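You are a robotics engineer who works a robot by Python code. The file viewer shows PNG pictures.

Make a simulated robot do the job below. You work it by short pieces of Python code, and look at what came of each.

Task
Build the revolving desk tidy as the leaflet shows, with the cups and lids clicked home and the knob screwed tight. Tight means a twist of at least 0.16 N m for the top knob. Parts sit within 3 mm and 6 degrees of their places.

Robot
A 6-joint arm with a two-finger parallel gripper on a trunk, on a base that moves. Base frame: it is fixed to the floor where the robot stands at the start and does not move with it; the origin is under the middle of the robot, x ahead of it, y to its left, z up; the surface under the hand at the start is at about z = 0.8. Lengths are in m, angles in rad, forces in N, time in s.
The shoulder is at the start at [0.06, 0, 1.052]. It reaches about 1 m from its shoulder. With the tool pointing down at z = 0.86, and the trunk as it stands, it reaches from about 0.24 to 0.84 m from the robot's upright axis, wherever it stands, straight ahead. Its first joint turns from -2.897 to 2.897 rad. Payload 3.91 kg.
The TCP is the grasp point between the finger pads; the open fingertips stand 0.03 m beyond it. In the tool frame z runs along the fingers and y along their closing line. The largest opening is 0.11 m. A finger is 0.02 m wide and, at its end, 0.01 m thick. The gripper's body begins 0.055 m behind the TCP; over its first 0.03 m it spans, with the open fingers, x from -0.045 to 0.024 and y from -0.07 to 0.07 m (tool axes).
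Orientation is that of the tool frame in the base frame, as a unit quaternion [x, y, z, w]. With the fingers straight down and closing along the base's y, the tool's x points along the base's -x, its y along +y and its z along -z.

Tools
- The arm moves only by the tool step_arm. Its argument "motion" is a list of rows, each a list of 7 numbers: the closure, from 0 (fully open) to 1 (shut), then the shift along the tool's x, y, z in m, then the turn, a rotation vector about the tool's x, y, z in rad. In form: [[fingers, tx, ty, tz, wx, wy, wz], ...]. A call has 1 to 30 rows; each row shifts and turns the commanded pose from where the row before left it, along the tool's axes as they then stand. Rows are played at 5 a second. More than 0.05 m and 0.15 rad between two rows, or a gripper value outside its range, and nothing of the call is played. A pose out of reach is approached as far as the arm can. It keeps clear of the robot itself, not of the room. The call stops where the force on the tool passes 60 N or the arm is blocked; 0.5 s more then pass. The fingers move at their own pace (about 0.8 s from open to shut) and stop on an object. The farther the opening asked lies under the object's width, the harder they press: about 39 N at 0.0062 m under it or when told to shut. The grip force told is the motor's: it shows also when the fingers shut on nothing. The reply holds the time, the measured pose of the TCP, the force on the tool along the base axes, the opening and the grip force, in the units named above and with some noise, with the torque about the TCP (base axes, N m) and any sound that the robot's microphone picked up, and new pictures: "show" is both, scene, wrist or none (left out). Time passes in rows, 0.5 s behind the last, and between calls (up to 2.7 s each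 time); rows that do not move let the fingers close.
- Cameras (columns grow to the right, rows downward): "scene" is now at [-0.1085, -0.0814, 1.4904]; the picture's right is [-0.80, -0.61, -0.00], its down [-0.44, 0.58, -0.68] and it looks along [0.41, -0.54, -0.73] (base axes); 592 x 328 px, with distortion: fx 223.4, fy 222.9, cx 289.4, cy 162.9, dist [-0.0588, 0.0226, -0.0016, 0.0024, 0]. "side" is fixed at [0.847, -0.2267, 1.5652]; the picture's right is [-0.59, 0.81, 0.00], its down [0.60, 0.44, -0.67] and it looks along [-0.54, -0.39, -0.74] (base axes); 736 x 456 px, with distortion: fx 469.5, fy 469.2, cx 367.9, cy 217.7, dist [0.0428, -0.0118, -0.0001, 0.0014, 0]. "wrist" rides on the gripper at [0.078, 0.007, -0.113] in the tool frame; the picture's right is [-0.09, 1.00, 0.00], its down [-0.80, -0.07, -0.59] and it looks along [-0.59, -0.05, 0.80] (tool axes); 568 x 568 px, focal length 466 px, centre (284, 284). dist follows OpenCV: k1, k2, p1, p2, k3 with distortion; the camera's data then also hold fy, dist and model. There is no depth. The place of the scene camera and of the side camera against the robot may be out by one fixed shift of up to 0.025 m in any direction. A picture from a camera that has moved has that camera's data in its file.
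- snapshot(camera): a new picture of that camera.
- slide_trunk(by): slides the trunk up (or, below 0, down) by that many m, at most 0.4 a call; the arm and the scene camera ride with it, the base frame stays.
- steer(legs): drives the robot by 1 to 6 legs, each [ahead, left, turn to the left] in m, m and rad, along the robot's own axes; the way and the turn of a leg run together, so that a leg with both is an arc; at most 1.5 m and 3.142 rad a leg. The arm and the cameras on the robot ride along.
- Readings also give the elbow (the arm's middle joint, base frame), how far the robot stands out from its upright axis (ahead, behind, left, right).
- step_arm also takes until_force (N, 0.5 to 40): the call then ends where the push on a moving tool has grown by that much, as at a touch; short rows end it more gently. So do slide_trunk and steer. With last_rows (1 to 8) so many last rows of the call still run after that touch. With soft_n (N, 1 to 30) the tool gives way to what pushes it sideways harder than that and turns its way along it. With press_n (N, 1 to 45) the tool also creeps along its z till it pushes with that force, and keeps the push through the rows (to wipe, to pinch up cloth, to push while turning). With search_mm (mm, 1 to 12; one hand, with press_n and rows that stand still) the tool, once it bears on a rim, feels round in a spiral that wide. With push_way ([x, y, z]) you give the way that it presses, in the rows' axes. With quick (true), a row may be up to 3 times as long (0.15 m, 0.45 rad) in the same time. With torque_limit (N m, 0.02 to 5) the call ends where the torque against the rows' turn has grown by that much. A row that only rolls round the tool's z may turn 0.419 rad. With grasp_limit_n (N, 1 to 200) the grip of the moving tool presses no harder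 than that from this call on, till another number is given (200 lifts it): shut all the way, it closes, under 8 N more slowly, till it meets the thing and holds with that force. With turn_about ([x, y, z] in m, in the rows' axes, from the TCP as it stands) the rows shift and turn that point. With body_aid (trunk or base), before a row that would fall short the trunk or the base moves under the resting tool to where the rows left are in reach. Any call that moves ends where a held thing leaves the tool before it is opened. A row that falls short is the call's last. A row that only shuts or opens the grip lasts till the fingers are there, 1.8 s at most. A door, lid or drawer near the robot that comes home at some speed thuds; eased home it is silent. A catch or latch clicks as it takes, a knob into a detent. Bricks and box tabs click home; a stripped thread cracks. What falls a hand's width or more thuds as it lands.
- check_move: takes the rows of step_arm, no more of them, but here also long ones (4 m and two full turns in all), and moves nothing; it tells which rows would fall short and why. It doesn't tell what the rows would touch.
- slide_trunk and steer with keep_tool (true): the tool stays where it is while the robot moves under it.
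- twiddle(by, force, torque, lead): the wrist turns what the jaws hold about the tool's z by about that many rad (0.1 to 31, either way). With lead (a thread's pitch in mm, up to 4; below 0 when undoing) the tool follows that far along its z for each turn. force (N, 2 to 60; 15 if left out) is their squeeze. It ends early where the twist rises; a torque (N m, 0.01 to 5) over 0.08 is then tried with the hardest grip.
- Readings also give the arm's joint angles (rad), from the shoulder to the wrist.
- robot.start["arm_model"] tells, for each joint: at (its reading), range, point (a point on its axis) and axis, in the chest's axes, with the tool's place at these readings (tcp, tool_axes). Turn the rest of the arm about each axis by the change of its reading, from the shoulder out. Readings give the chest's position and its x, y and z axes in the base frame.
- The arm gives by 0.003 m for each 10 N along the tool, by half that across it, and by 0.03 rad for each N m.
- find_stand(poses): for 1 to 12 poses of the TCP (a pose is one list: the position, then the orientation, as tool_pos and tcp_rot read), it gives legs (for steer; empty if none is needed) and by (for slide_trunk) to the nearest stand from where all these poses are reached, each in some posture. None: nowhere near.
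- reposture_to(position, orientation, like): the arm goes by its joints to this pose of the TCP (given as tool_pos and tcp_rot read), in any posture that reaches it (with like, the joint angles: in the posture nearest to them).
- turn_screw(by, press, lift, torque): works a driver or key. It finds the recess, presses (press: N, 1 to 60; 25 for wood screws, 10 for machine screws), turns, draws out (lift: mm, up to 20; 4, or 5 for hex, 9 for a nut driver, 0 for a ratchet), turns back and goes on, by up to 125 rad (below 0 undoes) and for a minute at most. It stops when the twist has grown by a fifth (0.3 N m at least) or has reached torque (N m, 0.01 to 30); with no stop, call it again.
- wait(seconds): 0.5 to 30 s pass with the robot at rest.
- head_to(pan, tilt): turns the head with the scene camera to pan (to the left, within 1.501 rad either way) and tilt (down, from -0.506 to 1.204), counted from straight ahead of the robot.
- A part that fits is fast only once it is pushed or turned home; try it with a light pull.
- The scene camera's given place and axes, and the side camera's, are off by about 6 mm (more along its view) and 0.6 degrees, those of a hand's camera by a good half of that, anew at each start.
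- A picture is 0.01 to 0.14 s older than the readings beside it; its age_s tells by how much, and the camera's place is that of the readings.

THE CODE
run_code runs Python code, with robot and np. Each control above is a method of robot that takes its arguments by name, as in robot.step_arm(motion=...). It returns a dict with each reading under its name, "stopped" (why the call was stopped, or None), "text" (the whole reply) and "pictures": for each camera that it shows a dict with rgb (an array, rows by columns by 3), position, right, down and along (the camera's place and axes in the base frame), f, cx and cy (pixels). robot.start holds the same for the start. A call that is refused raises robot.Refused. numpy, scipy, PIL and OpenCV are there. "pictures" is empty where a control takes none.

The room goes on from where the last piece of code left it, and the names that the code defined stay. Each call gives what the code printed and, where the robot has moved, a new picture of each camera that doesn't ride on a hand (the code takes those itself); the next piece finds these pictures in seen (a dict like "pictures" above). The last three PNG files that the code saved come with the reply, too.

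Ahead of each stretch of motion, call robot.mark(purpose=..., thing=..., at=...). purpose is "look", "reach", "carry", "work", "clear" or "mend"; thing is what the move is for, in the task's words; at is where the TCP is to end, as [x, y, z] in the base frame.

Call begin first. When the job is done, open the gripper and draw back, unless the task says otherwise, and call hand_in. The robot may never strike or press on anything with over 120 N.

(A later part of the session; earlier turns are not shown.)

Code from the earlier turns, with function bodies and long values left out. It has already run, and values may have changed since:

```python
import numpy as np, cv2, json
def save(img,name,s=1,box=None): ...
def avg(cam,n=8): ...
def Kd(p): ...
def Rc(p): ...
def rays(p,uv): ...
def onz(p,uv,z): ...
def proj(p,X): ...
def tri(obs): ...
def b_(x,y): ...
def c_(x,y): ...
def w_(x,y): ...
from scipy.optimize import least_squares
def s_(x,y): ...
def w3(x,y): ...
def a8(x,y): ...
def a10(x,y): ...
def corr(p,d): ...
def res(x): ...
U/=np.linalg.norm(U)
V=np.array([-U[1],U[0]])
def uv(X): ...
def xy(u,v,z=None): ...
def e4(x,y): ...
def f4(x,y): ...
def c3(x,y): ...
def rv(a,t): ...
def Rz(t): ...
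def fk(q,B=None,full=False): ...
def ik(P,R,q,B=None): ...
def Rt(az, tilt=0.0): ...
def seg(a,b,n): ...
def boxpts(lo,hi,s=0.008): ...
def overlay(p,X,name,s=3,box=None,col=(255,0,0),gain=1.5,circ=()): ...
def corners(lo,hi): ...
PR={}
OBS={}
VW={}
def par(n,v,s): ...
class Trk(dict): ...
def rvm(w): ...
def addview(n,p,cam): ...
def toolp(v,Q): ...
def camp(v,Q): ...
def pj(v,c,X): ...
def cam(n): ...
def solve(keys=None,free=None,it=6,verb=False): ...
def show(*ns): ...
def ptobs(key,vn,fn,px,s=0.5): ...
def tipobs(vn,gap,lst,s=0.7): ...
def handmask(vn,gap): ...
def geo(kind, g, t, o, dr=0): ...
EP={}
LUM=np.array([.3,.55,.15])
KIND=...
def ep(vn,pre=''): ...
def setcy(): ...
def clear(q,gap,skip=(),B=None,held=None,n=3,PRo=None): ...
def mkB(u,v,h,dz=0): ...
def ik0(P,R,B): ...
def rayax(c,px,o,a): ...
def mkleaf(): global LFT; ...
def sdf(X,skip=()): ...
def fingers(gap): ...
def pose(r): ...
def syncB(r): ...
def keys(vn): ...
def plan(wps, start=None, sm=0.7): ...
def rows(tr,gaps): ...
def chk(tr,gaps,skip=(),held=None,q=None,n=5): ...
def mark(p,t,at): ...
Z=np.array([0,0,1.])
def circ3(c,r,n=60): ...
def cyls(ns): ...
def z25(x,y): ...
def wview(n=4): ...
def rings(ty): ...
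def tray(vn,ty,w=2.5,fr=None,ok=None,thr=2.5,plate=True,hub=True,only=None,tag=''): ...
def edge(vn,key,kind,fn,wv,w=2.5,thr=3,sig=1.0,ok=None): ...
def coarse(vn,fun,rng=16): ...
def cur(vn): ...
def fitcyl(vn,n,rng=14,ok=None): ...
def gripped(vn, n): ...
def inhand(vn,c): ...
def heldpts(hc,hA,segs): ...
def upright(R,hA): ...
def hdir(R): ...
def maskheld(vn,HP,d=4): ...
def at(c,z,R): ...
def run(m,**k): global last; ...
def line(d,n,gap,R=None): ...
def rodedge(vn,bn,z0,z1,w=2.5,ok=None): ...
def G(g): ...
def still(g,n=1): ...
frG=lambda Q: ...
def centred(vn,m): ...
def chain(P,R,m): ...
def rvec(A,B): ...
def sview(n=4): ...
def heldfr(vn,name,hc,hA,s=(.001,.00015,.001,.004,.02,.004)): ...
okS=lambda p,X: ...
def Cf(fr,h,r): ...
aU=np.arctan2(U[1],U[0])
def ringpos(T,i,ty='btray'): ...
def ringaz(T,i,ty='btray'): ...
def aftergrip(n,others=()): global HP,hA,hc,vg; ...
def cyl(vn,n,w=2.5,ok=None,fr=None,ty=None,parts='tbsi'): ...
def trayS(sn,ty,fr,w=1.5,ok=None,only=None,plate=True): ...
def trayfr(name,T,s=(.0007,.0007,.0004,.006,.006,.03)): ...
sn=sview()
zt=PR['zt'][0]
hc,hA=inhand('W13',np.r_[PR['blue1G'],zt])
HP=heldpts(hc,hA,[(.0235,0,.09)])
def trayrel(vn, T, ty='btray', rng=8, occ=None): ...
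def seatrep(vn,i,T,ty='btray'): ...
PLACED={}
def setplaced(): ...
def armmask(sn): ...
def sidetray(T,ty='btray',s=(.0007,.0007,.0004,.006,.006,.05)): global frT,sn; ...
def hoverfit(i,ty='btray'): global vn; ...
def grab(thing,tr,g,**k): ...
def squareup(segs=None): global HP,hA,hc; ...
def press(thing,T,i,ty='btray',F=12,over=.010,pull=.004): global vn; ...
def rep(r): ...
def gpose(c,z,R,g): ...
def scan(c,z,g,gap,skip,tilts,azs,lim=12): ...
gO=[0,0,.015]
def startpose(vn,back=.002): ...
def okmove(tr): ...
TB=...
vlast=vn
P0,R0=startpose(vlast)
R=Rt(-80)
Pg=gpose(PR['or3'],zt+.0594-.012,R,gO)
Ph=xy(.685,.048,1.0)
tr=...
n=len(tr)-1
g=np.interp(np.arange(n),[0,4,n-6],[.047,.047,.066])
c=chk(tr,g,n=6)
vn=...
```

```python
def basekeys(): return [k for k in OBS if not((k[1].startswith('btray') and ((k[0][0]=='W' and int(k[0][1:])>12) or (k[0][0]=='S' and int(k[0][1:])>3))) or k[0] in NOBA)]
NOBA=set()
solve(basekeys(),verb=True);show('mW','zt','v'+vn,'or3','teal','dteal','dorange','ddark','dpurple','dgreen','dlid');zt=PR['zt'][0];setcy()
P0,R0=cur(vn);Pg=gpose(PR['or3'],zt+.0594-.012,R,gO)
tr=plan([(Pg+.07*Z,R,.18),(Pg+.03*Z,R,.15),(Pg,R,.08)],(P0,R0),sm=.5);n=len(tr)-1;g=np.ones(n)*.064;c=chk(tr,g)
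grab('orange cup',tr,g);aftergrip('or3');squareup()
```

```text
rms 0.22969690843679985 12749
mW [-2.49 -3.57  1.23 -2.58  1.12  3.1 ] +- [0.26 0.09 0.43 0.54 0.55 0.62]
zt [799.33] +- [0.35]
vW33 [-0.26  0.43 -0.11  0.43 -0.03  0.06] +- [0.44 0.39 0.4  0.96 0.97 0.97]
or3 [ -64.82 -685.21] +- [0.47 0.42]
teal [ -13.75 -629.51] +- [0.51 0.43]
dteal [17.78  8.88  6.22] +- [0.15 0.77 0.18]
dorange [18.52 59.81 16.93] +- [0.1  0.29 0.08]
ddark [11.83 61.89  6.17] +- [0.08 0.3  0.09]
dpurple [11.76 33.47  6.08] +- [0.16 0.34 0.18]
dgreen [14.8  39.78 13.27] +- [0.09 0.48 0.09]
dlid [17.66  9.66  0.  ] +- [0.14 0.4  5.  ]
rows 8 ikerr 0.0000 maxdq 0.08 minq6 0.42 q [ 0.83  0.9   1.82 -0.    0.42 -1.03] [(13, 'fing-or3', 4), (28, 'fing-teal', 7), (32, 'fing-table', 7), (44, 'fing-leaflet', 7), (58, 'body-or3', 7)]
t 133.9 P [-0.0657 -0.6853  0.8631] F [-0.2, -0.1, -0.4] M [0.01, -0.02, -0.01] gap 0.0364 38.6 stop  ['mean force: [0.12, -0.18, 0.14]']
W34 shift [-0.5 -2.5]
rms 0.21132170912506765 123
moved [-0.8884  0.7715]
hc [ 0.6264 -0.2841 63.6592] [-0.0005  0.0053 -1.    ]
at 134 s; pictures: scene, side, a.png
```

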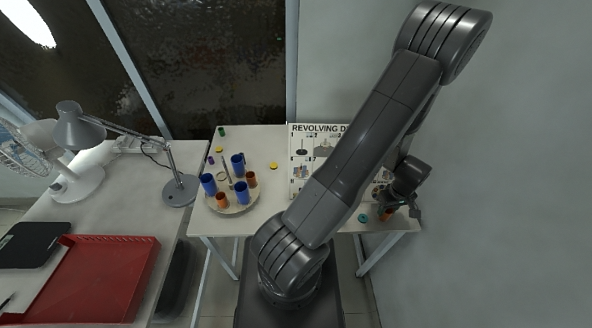

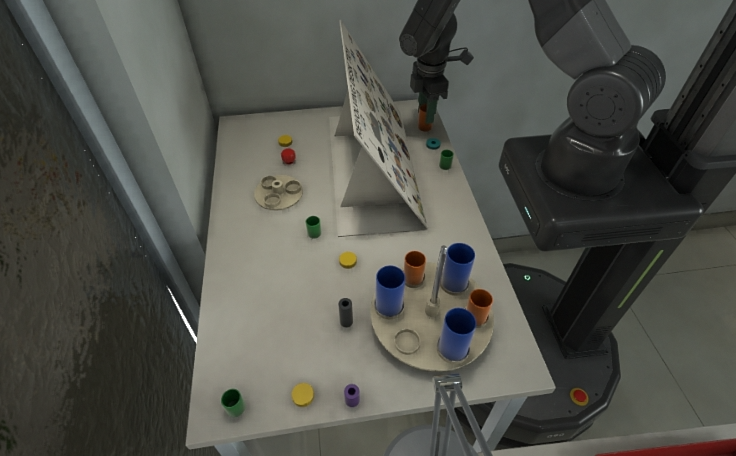

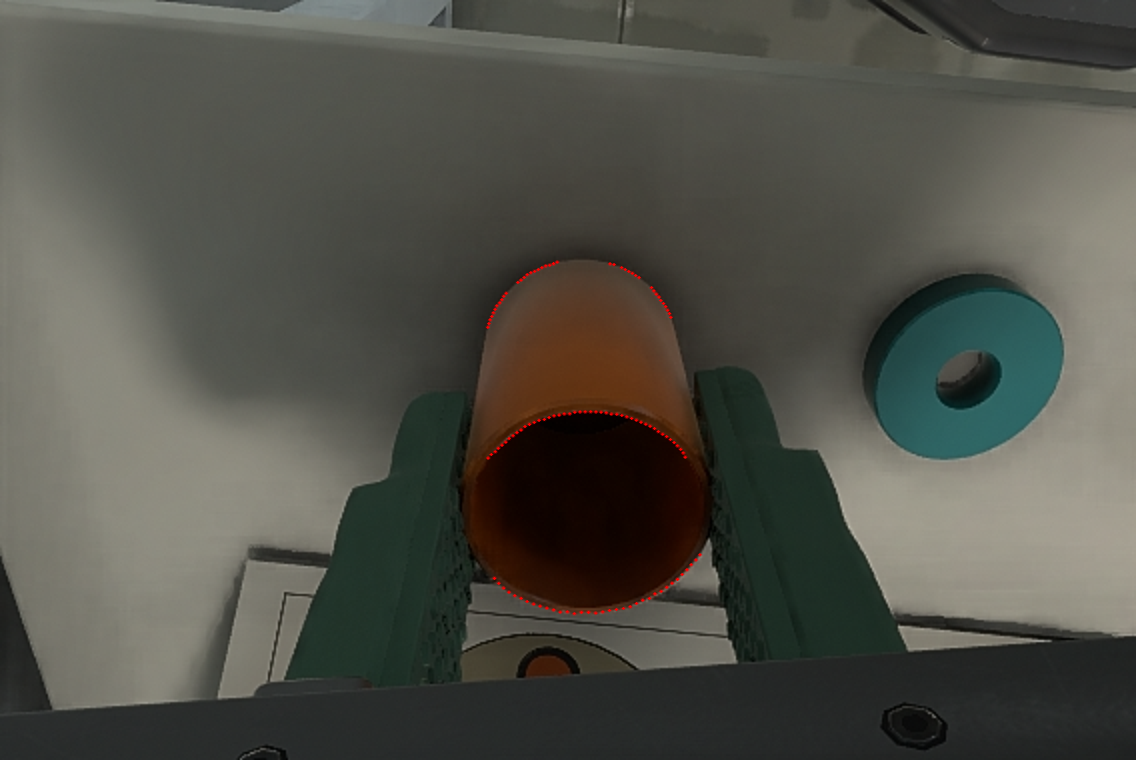

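```python
fitcyl(vg,'teal',10)
TB=sidetray(TB);setplaced();print(ringaz(TB,5),(TB['c']-np.r_[PR['base'],zt])*1000)
P0,R0=cur(vg);R=upright(Rt(ringaz(TB,5)-90),hA);Ph=ringpos(TB,5)+.020*Z-R@hc;out=(ringpos(TB,5)-TB['c'])*[1,1,0]/.076
tr=plan([(P0+.08*Z,R0,.15),(xy(.55,.05,1.03),Rt(-60)),(xy(.28,.14,1.11),Rt(0)),(Ph+.19*Z+.025*out,R),(Ph+.04*Z+.004*out,R,.18),(Ph,R,.08)],(P0,R0),sm=.6);c=chk(tr,.0365,('table',),HP,n=8)
if c>8 and len(tr)<=31 and okmove(tr):
    mark('carry','orange cup',Ph);r=run(rows(tr,0));TB=hoverfit(5)
```

```text
TS9 [ -0.13  -0.27   0.1    1.05  -0.26 -22.45] +- [0.3  0.24 0.38 5.37 4.68 3.92]
132.32331357625065 [-0.0233  0.8236 25.9575]
rows 30 ikerr 0.0000 maxdq 0.14 minq6 0.44 q [-0.75  0.84  1.63  0.    0.66 -1.58] [(11, 'held-btray', 29), (13, 'body-rod', 28), (30, 'fing-blue2', 27), (31, 'fing-blue3', 27), (33, 'held-blue2', 29), (33, 'held-blue3', 29), (34, 'held-rod', 19), (36, 'held-dome', 29)]
every row is in reach
t 140.9 P [ 0.4969 -0.3853  0.9113] F [-0.2, 0.2, 0.0] M [0.02, -0.03, 0.0] gap 0.0364 38.7 stop  []
W35 [1.5 1.5]
rms 0.2920983889754919 308
off [ 3.1493 -3.1367 19.2578] [-0.0002 -0.0039  1.    ] [ 0.0029 -0.0019  1.    ]
vW35 [ 0.44 -0.37 -0.5  -0.24 -0.31  0.11] +- [0.24 0.29 0.4  0.99 0.98 0.96]
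at 141 s; pictures: scene, side, a.png
```

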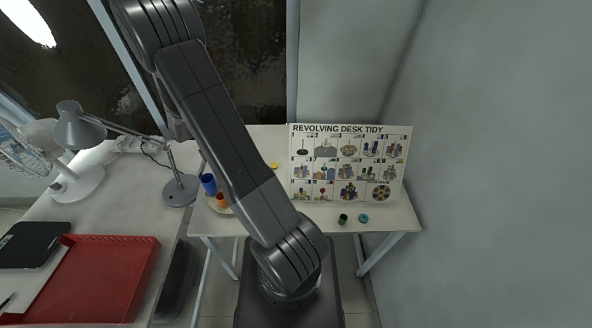

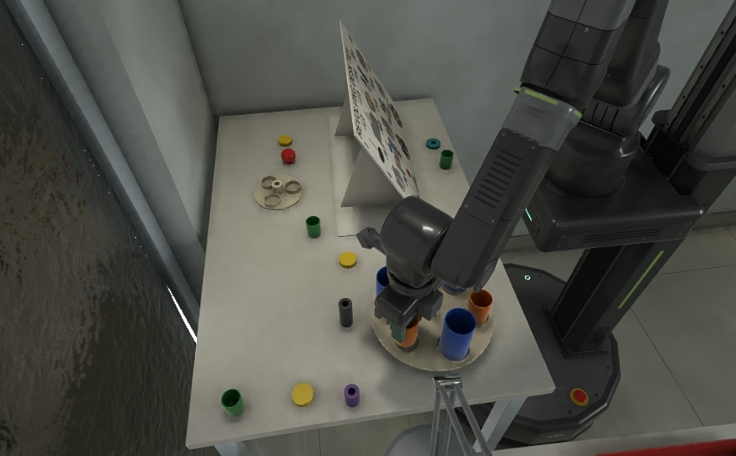

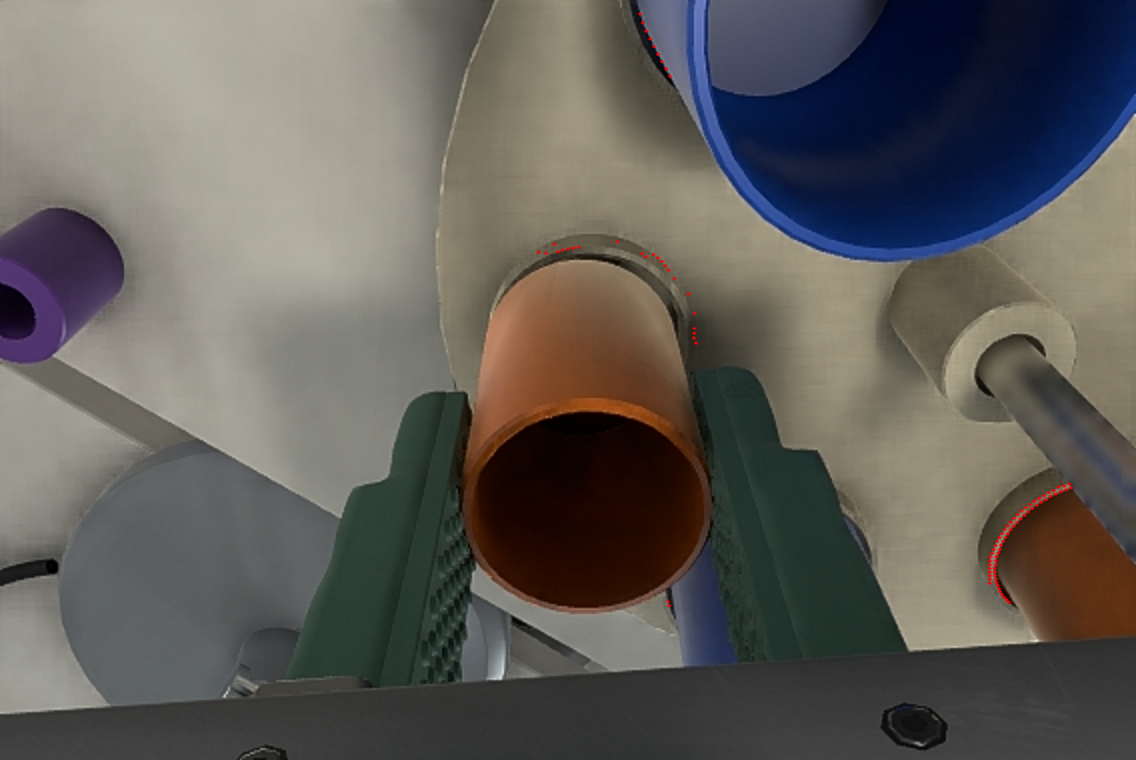

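```python
def ringfr(fr,i,ty='btray',dz=0):
    a=rings(ty)[i][0]
    def f(Q): c,A=fr(Q);D=Q['d'+ty];return c+A@[D[2]*np.cos(a),D[2]*np.sin(a),D[1]+dz],A
    return f
def extra(vn,fr,w=3):
    for n,(ty,i) in PLACED.items():
        if ty=='btray': coarse(vn,lambda:cyl(vn,n,2,fr=ringfr(fr,i),parts='i'),w+3)
    edge(vn,'btray_h.ho','all',Cf(fr,PR['dbtray'][5],PR['dbtray'][4]),LUM,w)
extra(vn,frT);fitcyl(vn,'purple',6);NOBA.add(vn)
solve(keys(vn)+keys(sn),['v'+vn,'T'+sn]);tray(vn,'btray',2,frT,hub=False);solve(keys(vn)+keys(sn),['v'+vn,'T'+sn],verb=True)
TB=dict(zip('cA',frT(PR)));P,R=cur(vn);print('off',(P+R@hc-ringpos(TB,5))*1000,TB['A'][:,2]);show('v'+vn)
overlay(VW[vn]['p'],ep(vn),'a.png',2,(0,0,568,380),gain=1.4)
overlay(cam(vn),np.r_[circ3(ringpos(TB,5)+.0085*Z,.0212),circ3(P+R@hc,.0185)],'b.png',7,(225,100,365,200),gain=1.8)
```

```text
rms 0.33790216536597045 435
off [ 3.1357 -3.2852 19.5511] [0.0086 0.0017 1.    ]
vW35 [-0.15 -1.02 -1.32 -0.23  0.72 -1.26] +- [0.19 0.15 0.25 0.97 0.93 0.84]
at 141 s; pictures: a.png, b.png
```

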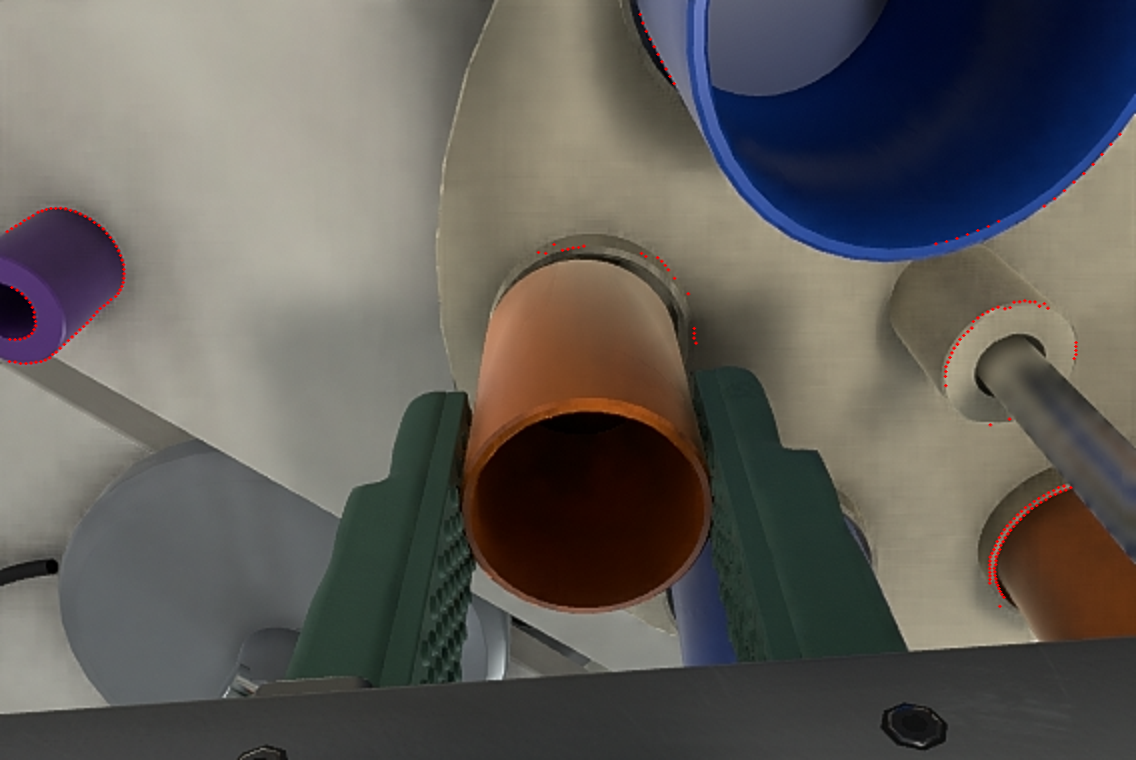

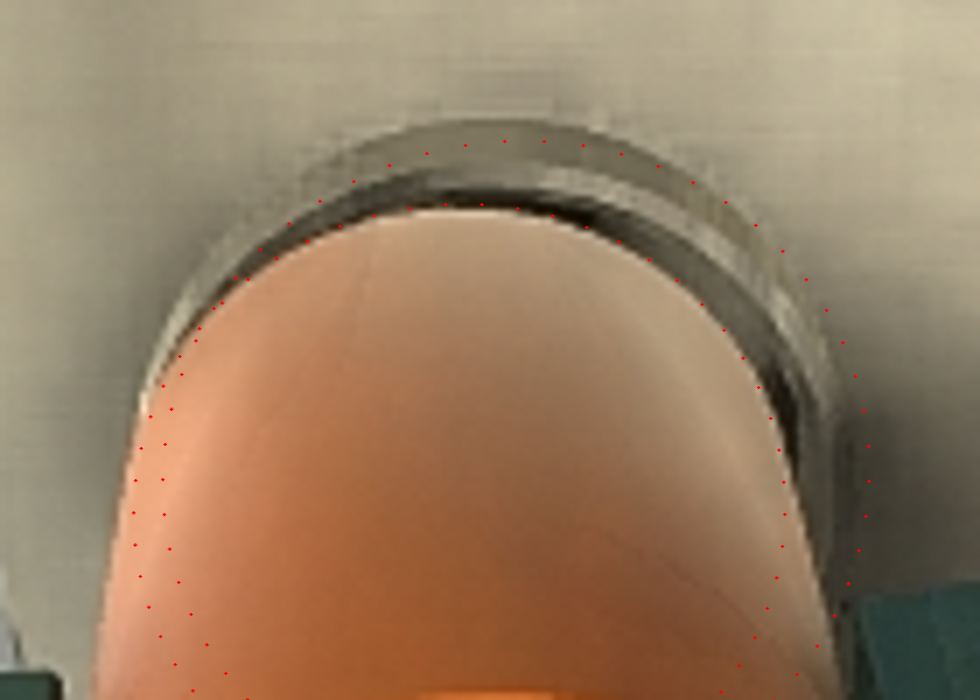

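```python
for k in keys(vn):
    if not k[1].startswith('purple'): OBS.pop(k);EP.pop(k,None)
solve(keys(vn),['v'+vn]);show('v'+vn)
c=cam(vn);zr=ringpos(TB,5)[2]+.0085
q=np.array([(150,385),(200,305),(300,215),(400,180),(560,180),(700,235),(780,310),(822,420)]);X=onz(c,(q+.5)/7-.5+[225,100],zr)
s=least_squares(lambda a:np.hypot(*(X[:,:2]-a).T)-.0212,X[:,:2].mean(0)-hdir(R)[:2]*.015);print('ring',s.x,s.fun*1000,'model',ringpos(TB,5))
hub=onz(c,(1010/2,362/2),zt+.067);print('hub',hub,PR['base'],np.linalg.norm(hub[:2]-s.x))
d=s.x-hub[:2];T0=dict(c=np.r_[hub[:2],TB['c'][2]],A=Rz(np.arctan2(d[1],d[0])-rings('btray')[5][0]))
frT=trayfr('T'+vn,T0,(.003,.003,.0005,.006,.006,.05));par('base4',hub[:2],.003)
for w in(4,2.5,1.8):
    tray(vn,'btray',min(w,2.5),frT,hub=False);extra(vn,frT,w);rodedge(vn,'base4',.07,.15,w);solve(keys(vn),['v'+vn,'T'+vn,'base4'],verb=True)
TB=dict(zip('cA',frT(PR)));P,R=cur(vn);print('off',(P+R@hc-ringpos(TB,5))*1000,TB['A'][:,2],TB['c'],ringaz(TB,5));show('v'+vn,'base4','base')
overlay(VW[vn]['p'],ep(vn),'a.png',2,(0,0,568,380),gain=1.4)
overlay(cam(vn),np.r_[circ3(ringpos(TB,5)+.0085*Z,.0212),circ3(P+R@hc,.0185)],'b.png',7,(225,100,365,200),gain=1.8)
def traymodel(T):
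    L=[circ3(T['c']+.0045*Z,.1075),circ3(T['c']+.04*Z,.0115,16)]+[circ3(ringpos(T,i)+.0085*Z,PR[rn].mean(),30) for i,(a,rn) in enumerate(rings('btray'))]
    return np.concatenate(L+[circ3(ringpos(T,i)+PR['d'+KIND[n]][1]*Z,PR['d'+KIND[n]][0],30) for n,(ty,i) in PLACED.items() if ty=='btray'])
overlay(cam(sn),traymodel(TB),'c.png',7,(360,235,505,380),gain=1.4)
```

```text
vW35 [-0.78 -1.36 -1.   -0.31  0.73 -0.71] +- [0.29 0.2  0.41 0.98 0.96 0.98]
ring [ 0.4967 -0.3818] [ 0.1865 -0.0174  0.1228 -0.1378 -0.2881  0.0767  0.3456 -0.0795] model [ 0.4951 -0.3827  0.8289]
hub [ 0.4201 -0.3797  0.8663] [ 0.42   -0.3791] 0.07656179775191715
rms 0.3093324396907918 315
rms 0.2644981511607369 335
rms 0.2601220304209268 340
off [ 1.5614 -4.2449 17.7507] [0.0009 0.0065 1.    ] [ 0.4205 -0.3792  0.8257] 133.30476220481088
vW35 [-0.51 -1.23 -1.63 -0.1   0.16 -0.59] +- [0.26 0.18 0.33 0.96 0.92 0.97]
base4 [ 420.58 -378.98] +- [0.76 0.9 ]
base [ 420.03 -379.1 ] +- [0.19 0.22]
at 141 s; pictures: a.png, b.png, c.png
```

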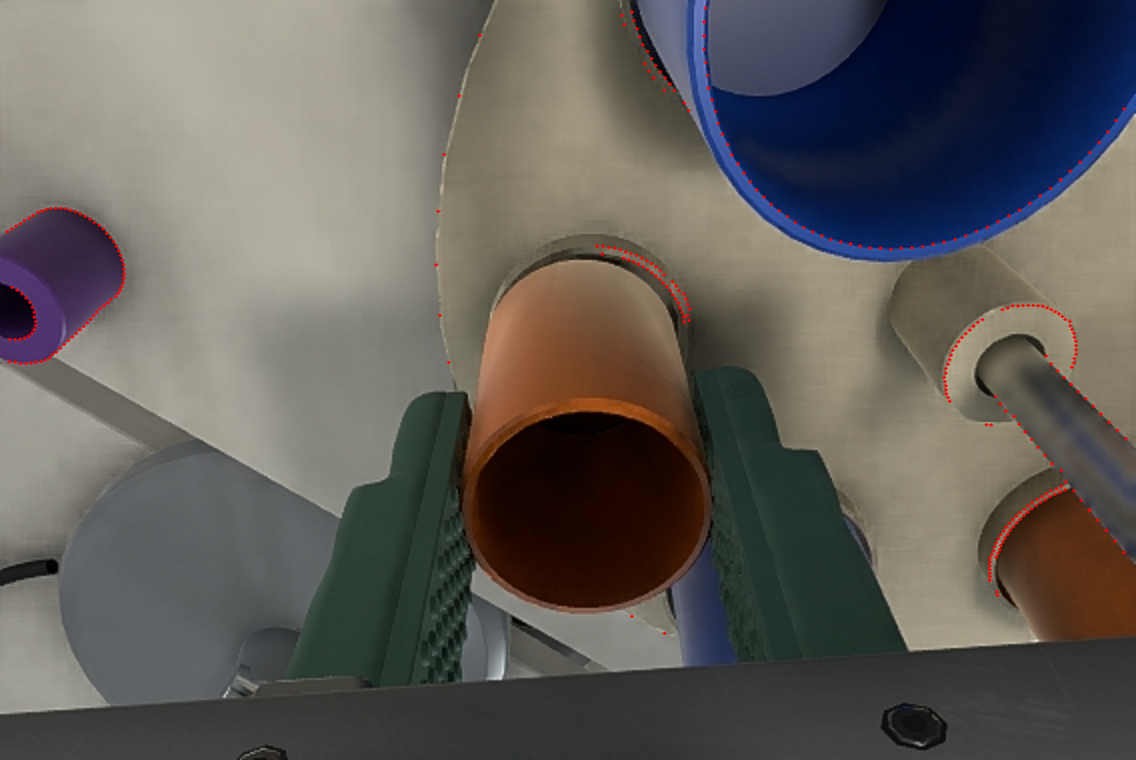

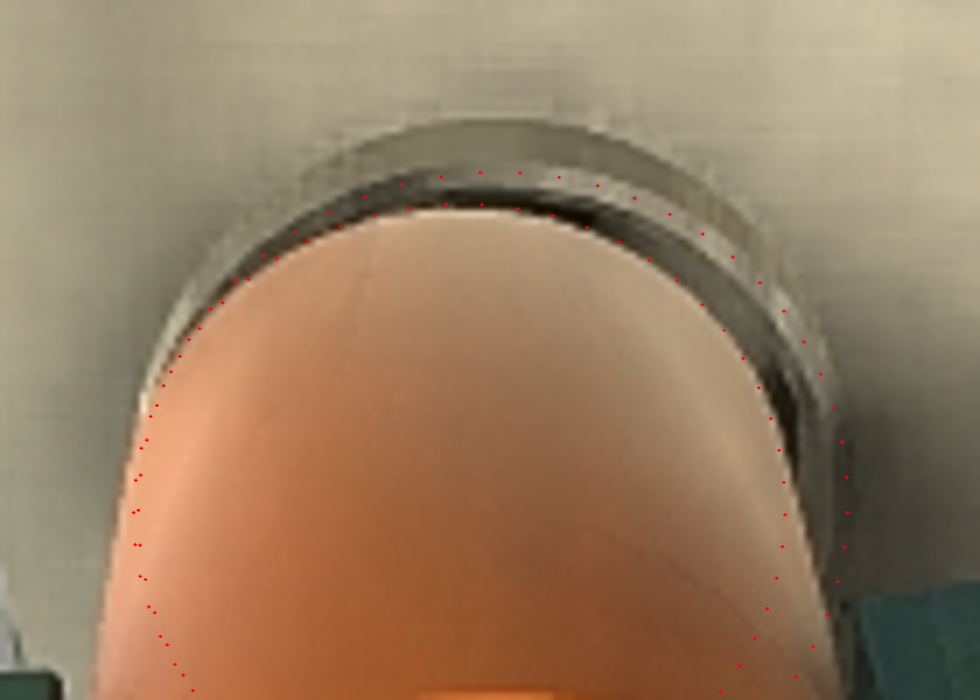

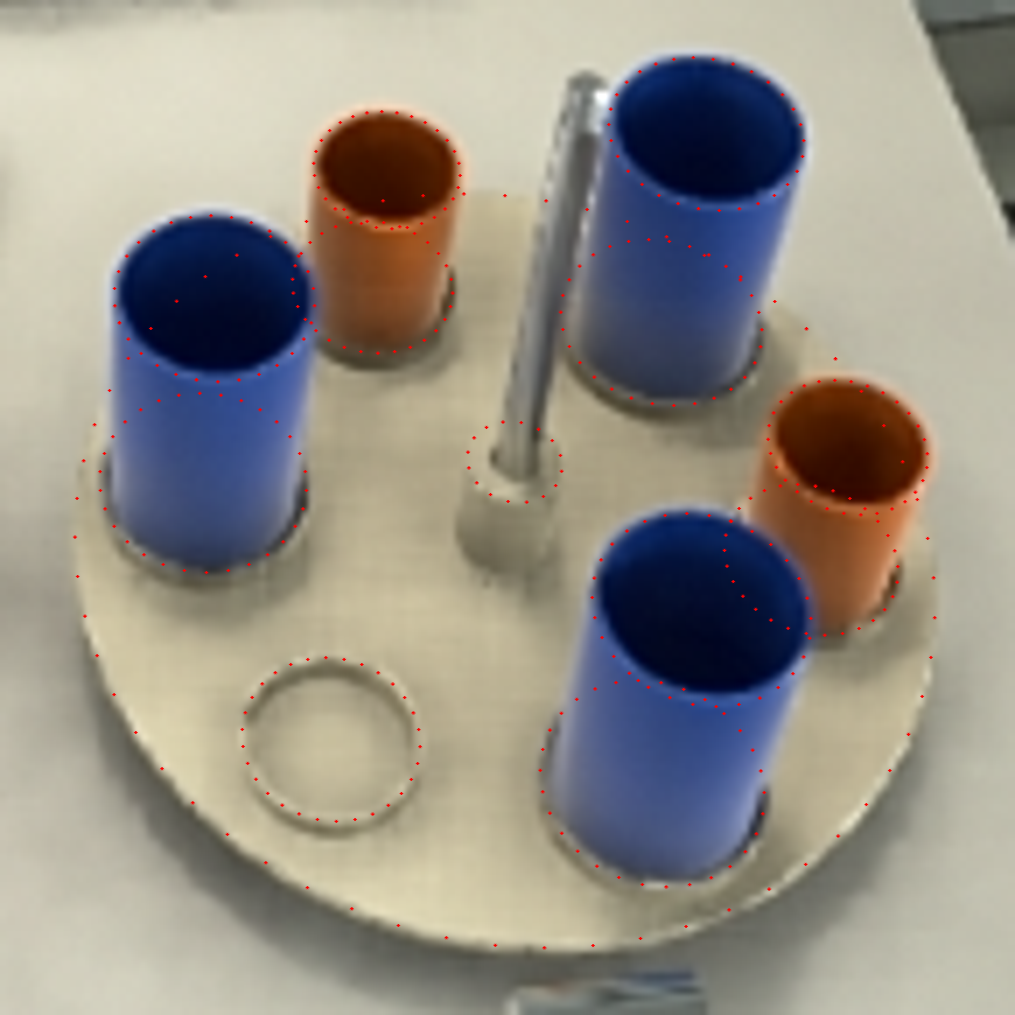

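```python
Tb=dict(c=TB['c']-.0006*R[:,1],A=TB['A'])
press('orange cup',Tb,5,pull=.0035)
```

```text
t 143.6 P [ 0.4953 -0.3792  0.8939] F [0.2, -1.1, 0.7] M [0.0, -0.05, 0.0] gap 0.0364 38.5 stop stopped in row 11: the force on the tool changed by as much as was asked ['heard: snap']
W36 cup-ring [ 0.09 -0.1   0.67] ring dz -0.46 tray axis [0.0096 0.0035 0.9999]
t 144.2 P [ 0.496  -0.3794  0.8943] F [0.0, 0.2, -3.5] M [0.0, -0.26, -0.01] gap 0.0364 38.6 stop  []
W37 cup-ring [ 0.1  -0.14  0.86] ring dz 1.72 tray axis [0.0006 0.0034 1.    ]
at 144 s; pictures: scene, side, a.png
```

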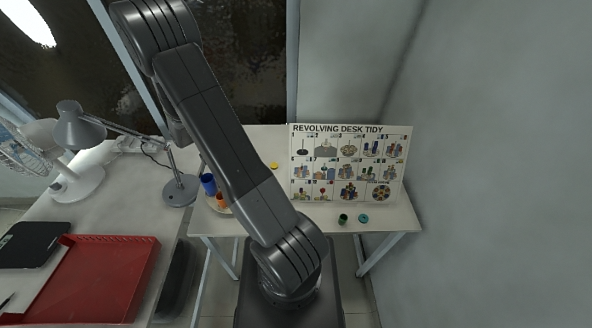

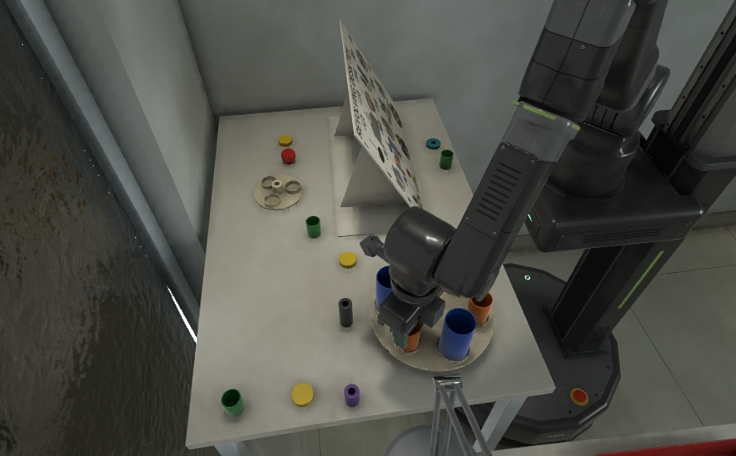

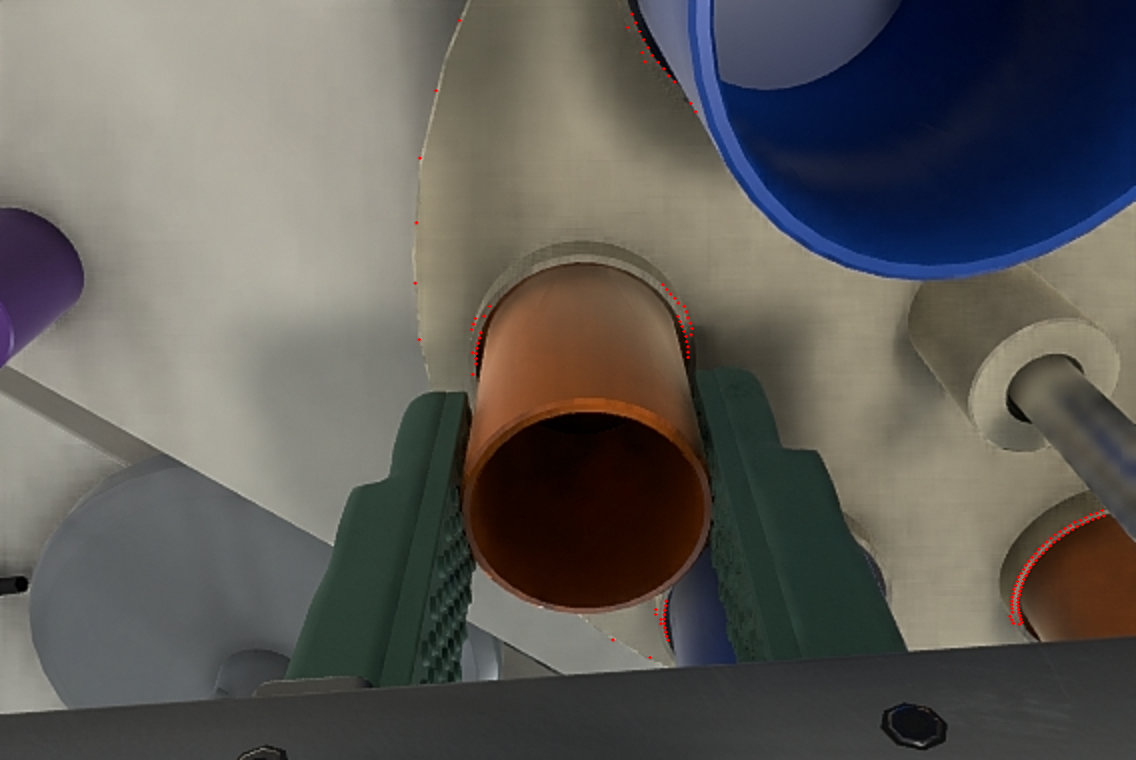

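```python
PLACED['or3']=('btray',5);setplaced();vlast=vn
gS=[0,0,.021]
print('pick');scan(PR['dark'],zt+.062-.011,gS,.04,('dark',),(31,),range(-120,75,15),5)
print('place');scan(PR['base'],zt+.1285-.011,gS,.036,('rod',),(31,),range(-120,75,15),5)
gW=[-.0075,0,.03]
print('teal');scan(PR['teal'],zt+.0025,gW,.05,('teal','table'),(31,),range(-180,75,15),5)
print('place');scan(PR['base'],zt+.1285+.0025,gW,.05,('rod',),(31,),range(-120,75,15),5)
print('stray',np.degrees(PR['astray'][0]-aU)%120,PR['dstray']);scan(PR['stray'],zt+.029-.004,gS,.036,('stray.h','stray'),(31,),range(-180,180,15),5)
```

```text
pick
  tilt 31  -120:24fing-btray -105:30 -90:30 -75:23fing-btray -60:18fing-btray -45:15fing-btray -30:14fing-btray -15:14fing-btray 0:9body-blue3
place
  tilt 31  -120:14body-rod -105:14body-rod -90:14body-rod -75:14body-rod -60:14body-rod -45:14body-rod -30:14body-rod -15:14body-rod 0:14body-rod 15:14body-rod 30:14body-rod 45:14body-rod 60:14body-rod
teal
  tilt 31  -180:26 -165:23body-leaflet -150:14arm-leaflet -75:11body-leaflet -60:14body-leaflet -45:15body-leaflet -30:19body-leaflet -15:20body-gr2 0:20body-gr2 45:21fing-gr2 60:17fing-gr2
place
  tilt 31  -120:15body-rod -105:15body-rod -90:15body-rod -75:15body-rod -60:15body-rod -45:15body-rod -30:15body-rod -15:15body-rod 0:15body-rod 15:15body-rod 30:15body-rod 45:15body-rod 60:15body-rod
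stray 36.18821126114153 [0.0547 0.0037 0.0338 0.0143 0.0119 0.0289 0.0057]
  tilt 31  -180:12fing-table -165:12fing-table -150:12fing-table -135:12fing-table -120:12fing-table -105:12fing-table -90:12fing-table -75:12fing-table -60:12fing-table -45:12fing-table -30:12fing-table -15:12fing-table 0:9arm-leaflet 90:12fing-table(q6 0.2) 105:12fing-table 120:12fing-table 135:12fing-table 150:12fing-table 165:12fing-table
at 144 s; pictures: none, as the robot has not moved
```

```python
P0,R0=startpose(vlast);R=Rt(-30,31);Pg=gpose(PR['dark'],zt+.062-.011,R,gS)
tr=plan([(P0+.05*Z,R0,.12),(P0+.085*Z+.02*out,R0,.18),(Pg+.115*Z+np.r_[.005*V,0],Rt(-22,28)),(Pg+.04*Z,R,.15),(Pg,R,.07)],(P0,R0),sm=.6);n=len(tr)-1
g=np.interp(np.arange(n),[0,4,n-6],[.047,.047,.04]);c=chk(tr,g,n=8)
if c>2 and okmove(tr):
    mark('clear','orange cup',P0);run(line(-.002*Z,1,0,R0)+still(.047))
    grab('dark spacer',tr,g,grasp_limit_n=25);aftergrip('dark');squareup()
```

```text
rows 21 ikerr 0.0000 maxdq 0.14 minq6 0.63 q [-0.61  1.18  1.15 -0.24  1.31 -0.34] [(3, 'fing-or3', 2), (8, 'fing-dark', 17), (13, 'body-rod', 0), (14, 'fing-btray', 20), (21, 'fing-blue3', 16), (28, 'fing-blue2', 0), (31, 'fing-btray.h', 0), (32, 'fing-rod', 0)]
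every row is in reach
t 145.1 P [ 0.4959 -0.3793  0.894 ] F [-0.4, 0.7, 0.2] M [0.01, -0.06, -0.01] gap 0.0474 0.1 stop  []
t 151.1 P [ 0.5204 -0.4967  0.8671] F [0.0, 0.3, 0.0] M [0.02, 0.0, 0.0] gap 0.0231 22.9 stop  ['mean force: [0.0, -0.14, -0.12]']
W38 shift [ 0.  -3.5]
rms 0.1484117910670566 97
moved [-1.068  -0.4922]
hc [-26.8427   0.4551  63.2806] [ 0.5209 -0.0069 -0.8536]
at 151 s; pictures: scene, side, a.png
```

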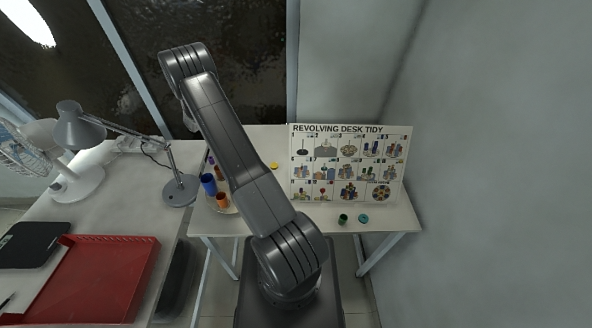

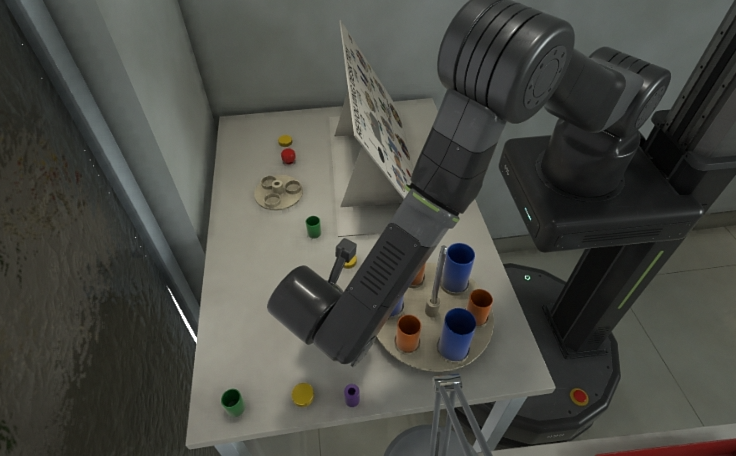

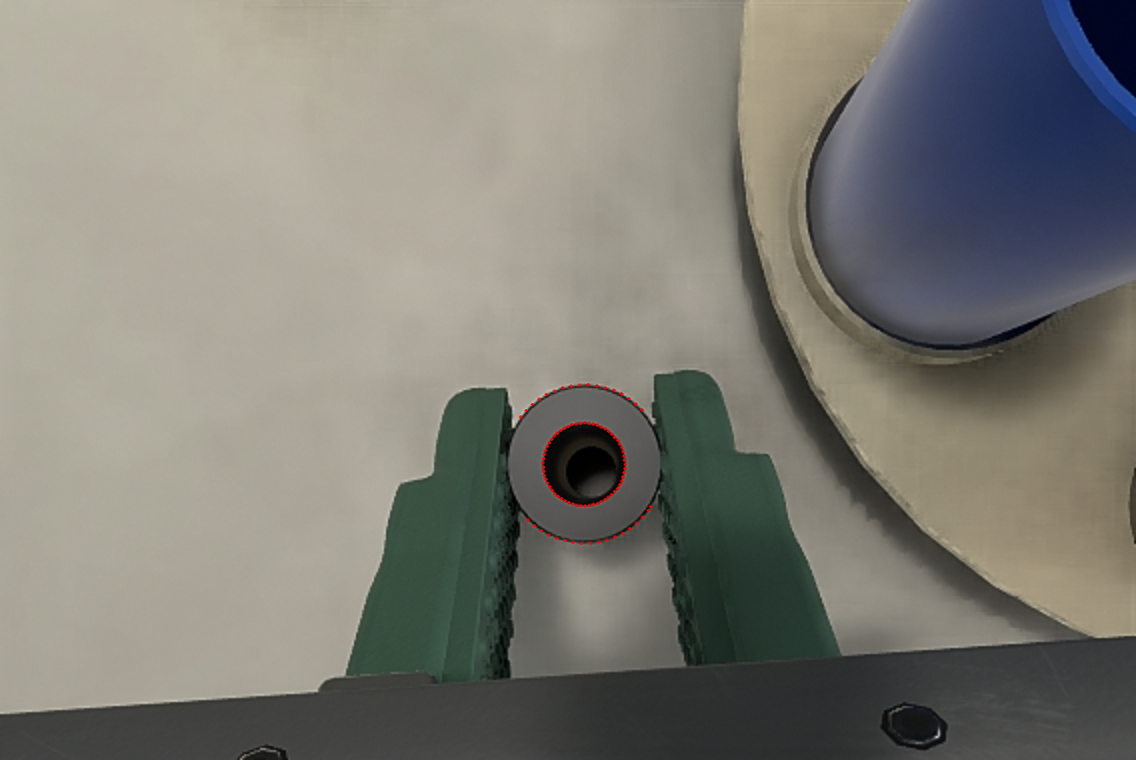

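```python
TB=sidetray(TB);setplaced();ztop=zt+PR['rod'][1];print(ztop)
P0,R0=cur(vg);R=upright(Rt(-25,31.4),hA);Ph=at(PR['base'],ztop+.011,R)
tr=plan([(P0+.05*Z,R0,.15),(P0+.235*Z,R0),(Ph+.035*Z+np.r_[.04*V,0],R,.2),(Ph+.02*Z,R,.12),(Ph,R,.06)],(P0,R0),sm=.6);c=chk(tr,.0231,('table',),HP,n=8)
def rodview():
    global vn
    vn=wview();NOBA.add(vn);P,R=cur(vn);print(vn,'off by readings',(P+R@hc-np.r_[PR['base'],ztop])*1000,R@hA[:,2])
    save(np.clip(VW[vn]['p']['rgb']*1.4,0,255),'a.png',2,(0,0,568,380))
    overlay(cam(vn),np.r_[circ3(np.r_[PR['base'],ztop],.0032,12),circ3([0,0,0],.0058,30)@(R@hA).T+P+R@hc],'b.png',12,(257,197,327,267),gain=1.8)
if c>8 and okmove(tr):
    mark('carry','dark spacer',Ph);r=run(rows(tr,0));rodview()
```

```text
TS10 [ 0.33  1.18 -0.09 -2.2   3.85 15.17] +- [0.34 0.29 0.38 5.54 4.84 5.66]
1.0128112793229964
rows 16 ikerr 0.0000 maxdq 0.09 minq6 1.32 q [-0.83  0.62  1.5  -0.17  1.55 -0.28] [(15, 'held-rod', 15), (21, 'fing-btray', 0), (27, 'fing-blue3', 0), (31, 'held-btray', 0), (34, 'body-blue3', 0), (41, 'held-blue3', 0), (51, 'fing-rod', 15), (55, 'body-or3', 0)]
every row is in reach
t 154.5 P [ 0.4295 -0.3749  1.0923] F [0.0, 0.6, 0.3] M [0.02, 0.02, 0.01] gap 0.0231 22.2 stop  []
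W39 off by readings [ 0.7703  0.2879 12.8764] [ 0.0022 -0.0044  1.    ]
at 155 s; pictures: scene, side, a.png, b.png
```

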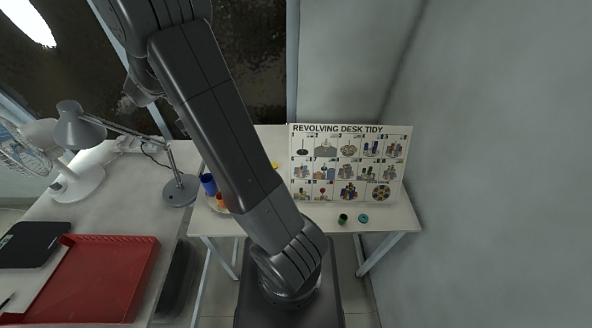

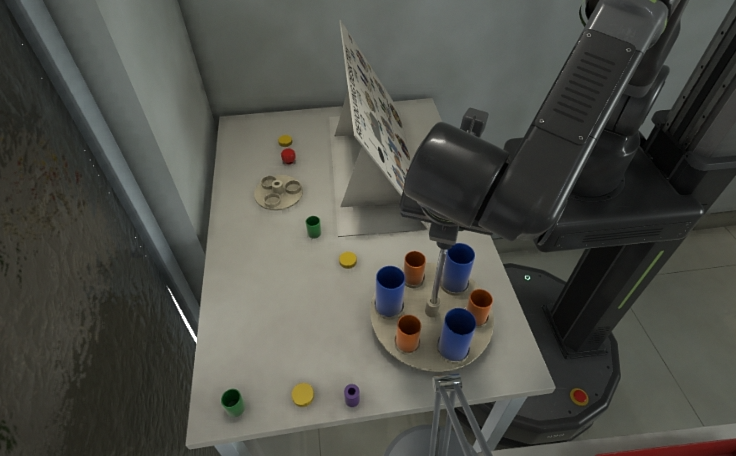

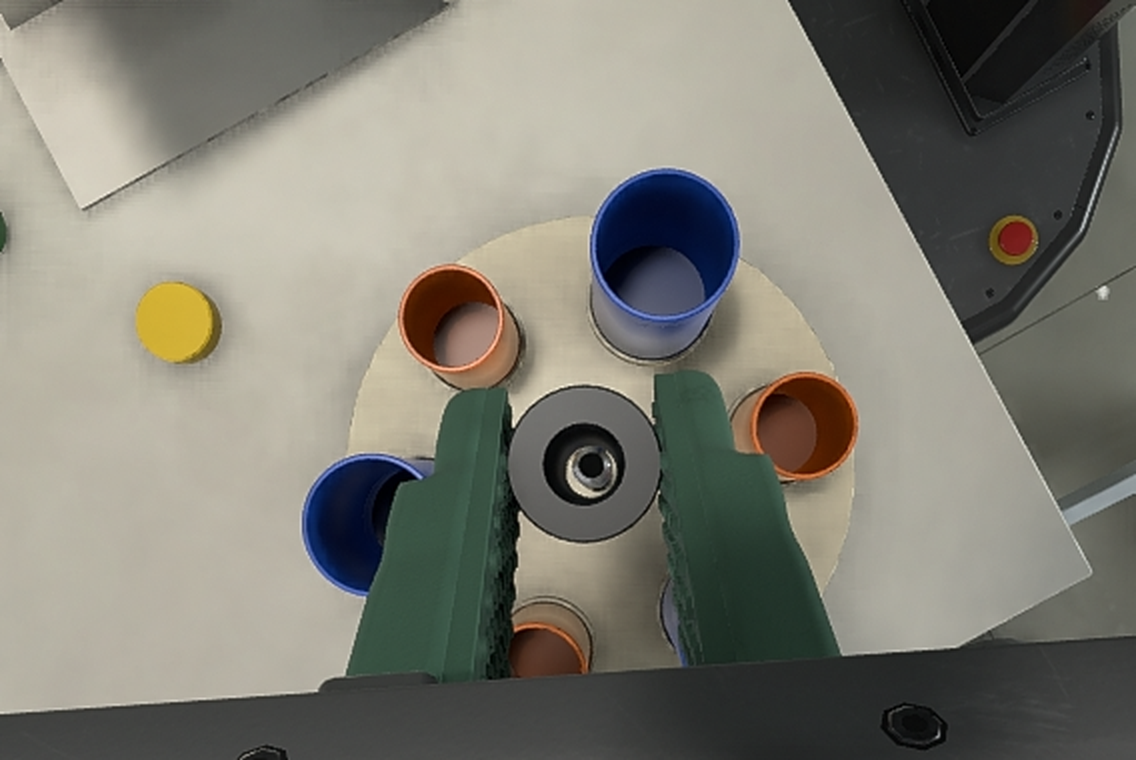

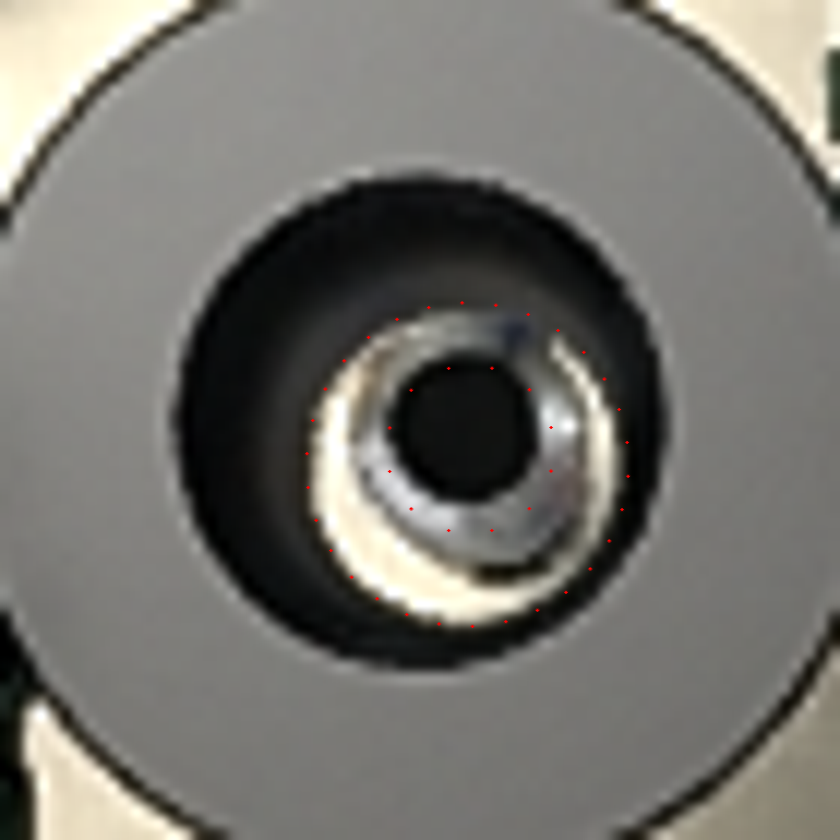

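```python
def tipoff(px):
    X=onz(cam(vn),px,ztop);P,R=cur(vn);return X-(P+R@hc)
def b12(x,y): return (257+(x+.5)/12-.5,197+(y+.5)/12-.5)
d=tipoff(b12(463,426));print(d*1000);P0,R0=cur(vn)
mark('carry','dark spacer',P0+d-(ztop-zt-.0665)*Z)
r=run(line([d[0],d[1],d[2]+.005],2,0,R0)+line(-.045*Z,10,0,R0),until_force=5);rodview()
```

```text
[ -1.5482  -0.7669 -12.8764]
t 157.4 P [ 0.4275 -0.3752  1.0407] F [-1.0, -0.7, -0.9] M [0.02, 0.01, 0.02] gap 0.0231 22.4 stop  []
W40 off by readings [ -1.3281  -0.6081 -38.517 ] [ 0.0007 -0.0035  1.    ]
at 157 s; pictures: scene, side, a.png, b.png
```

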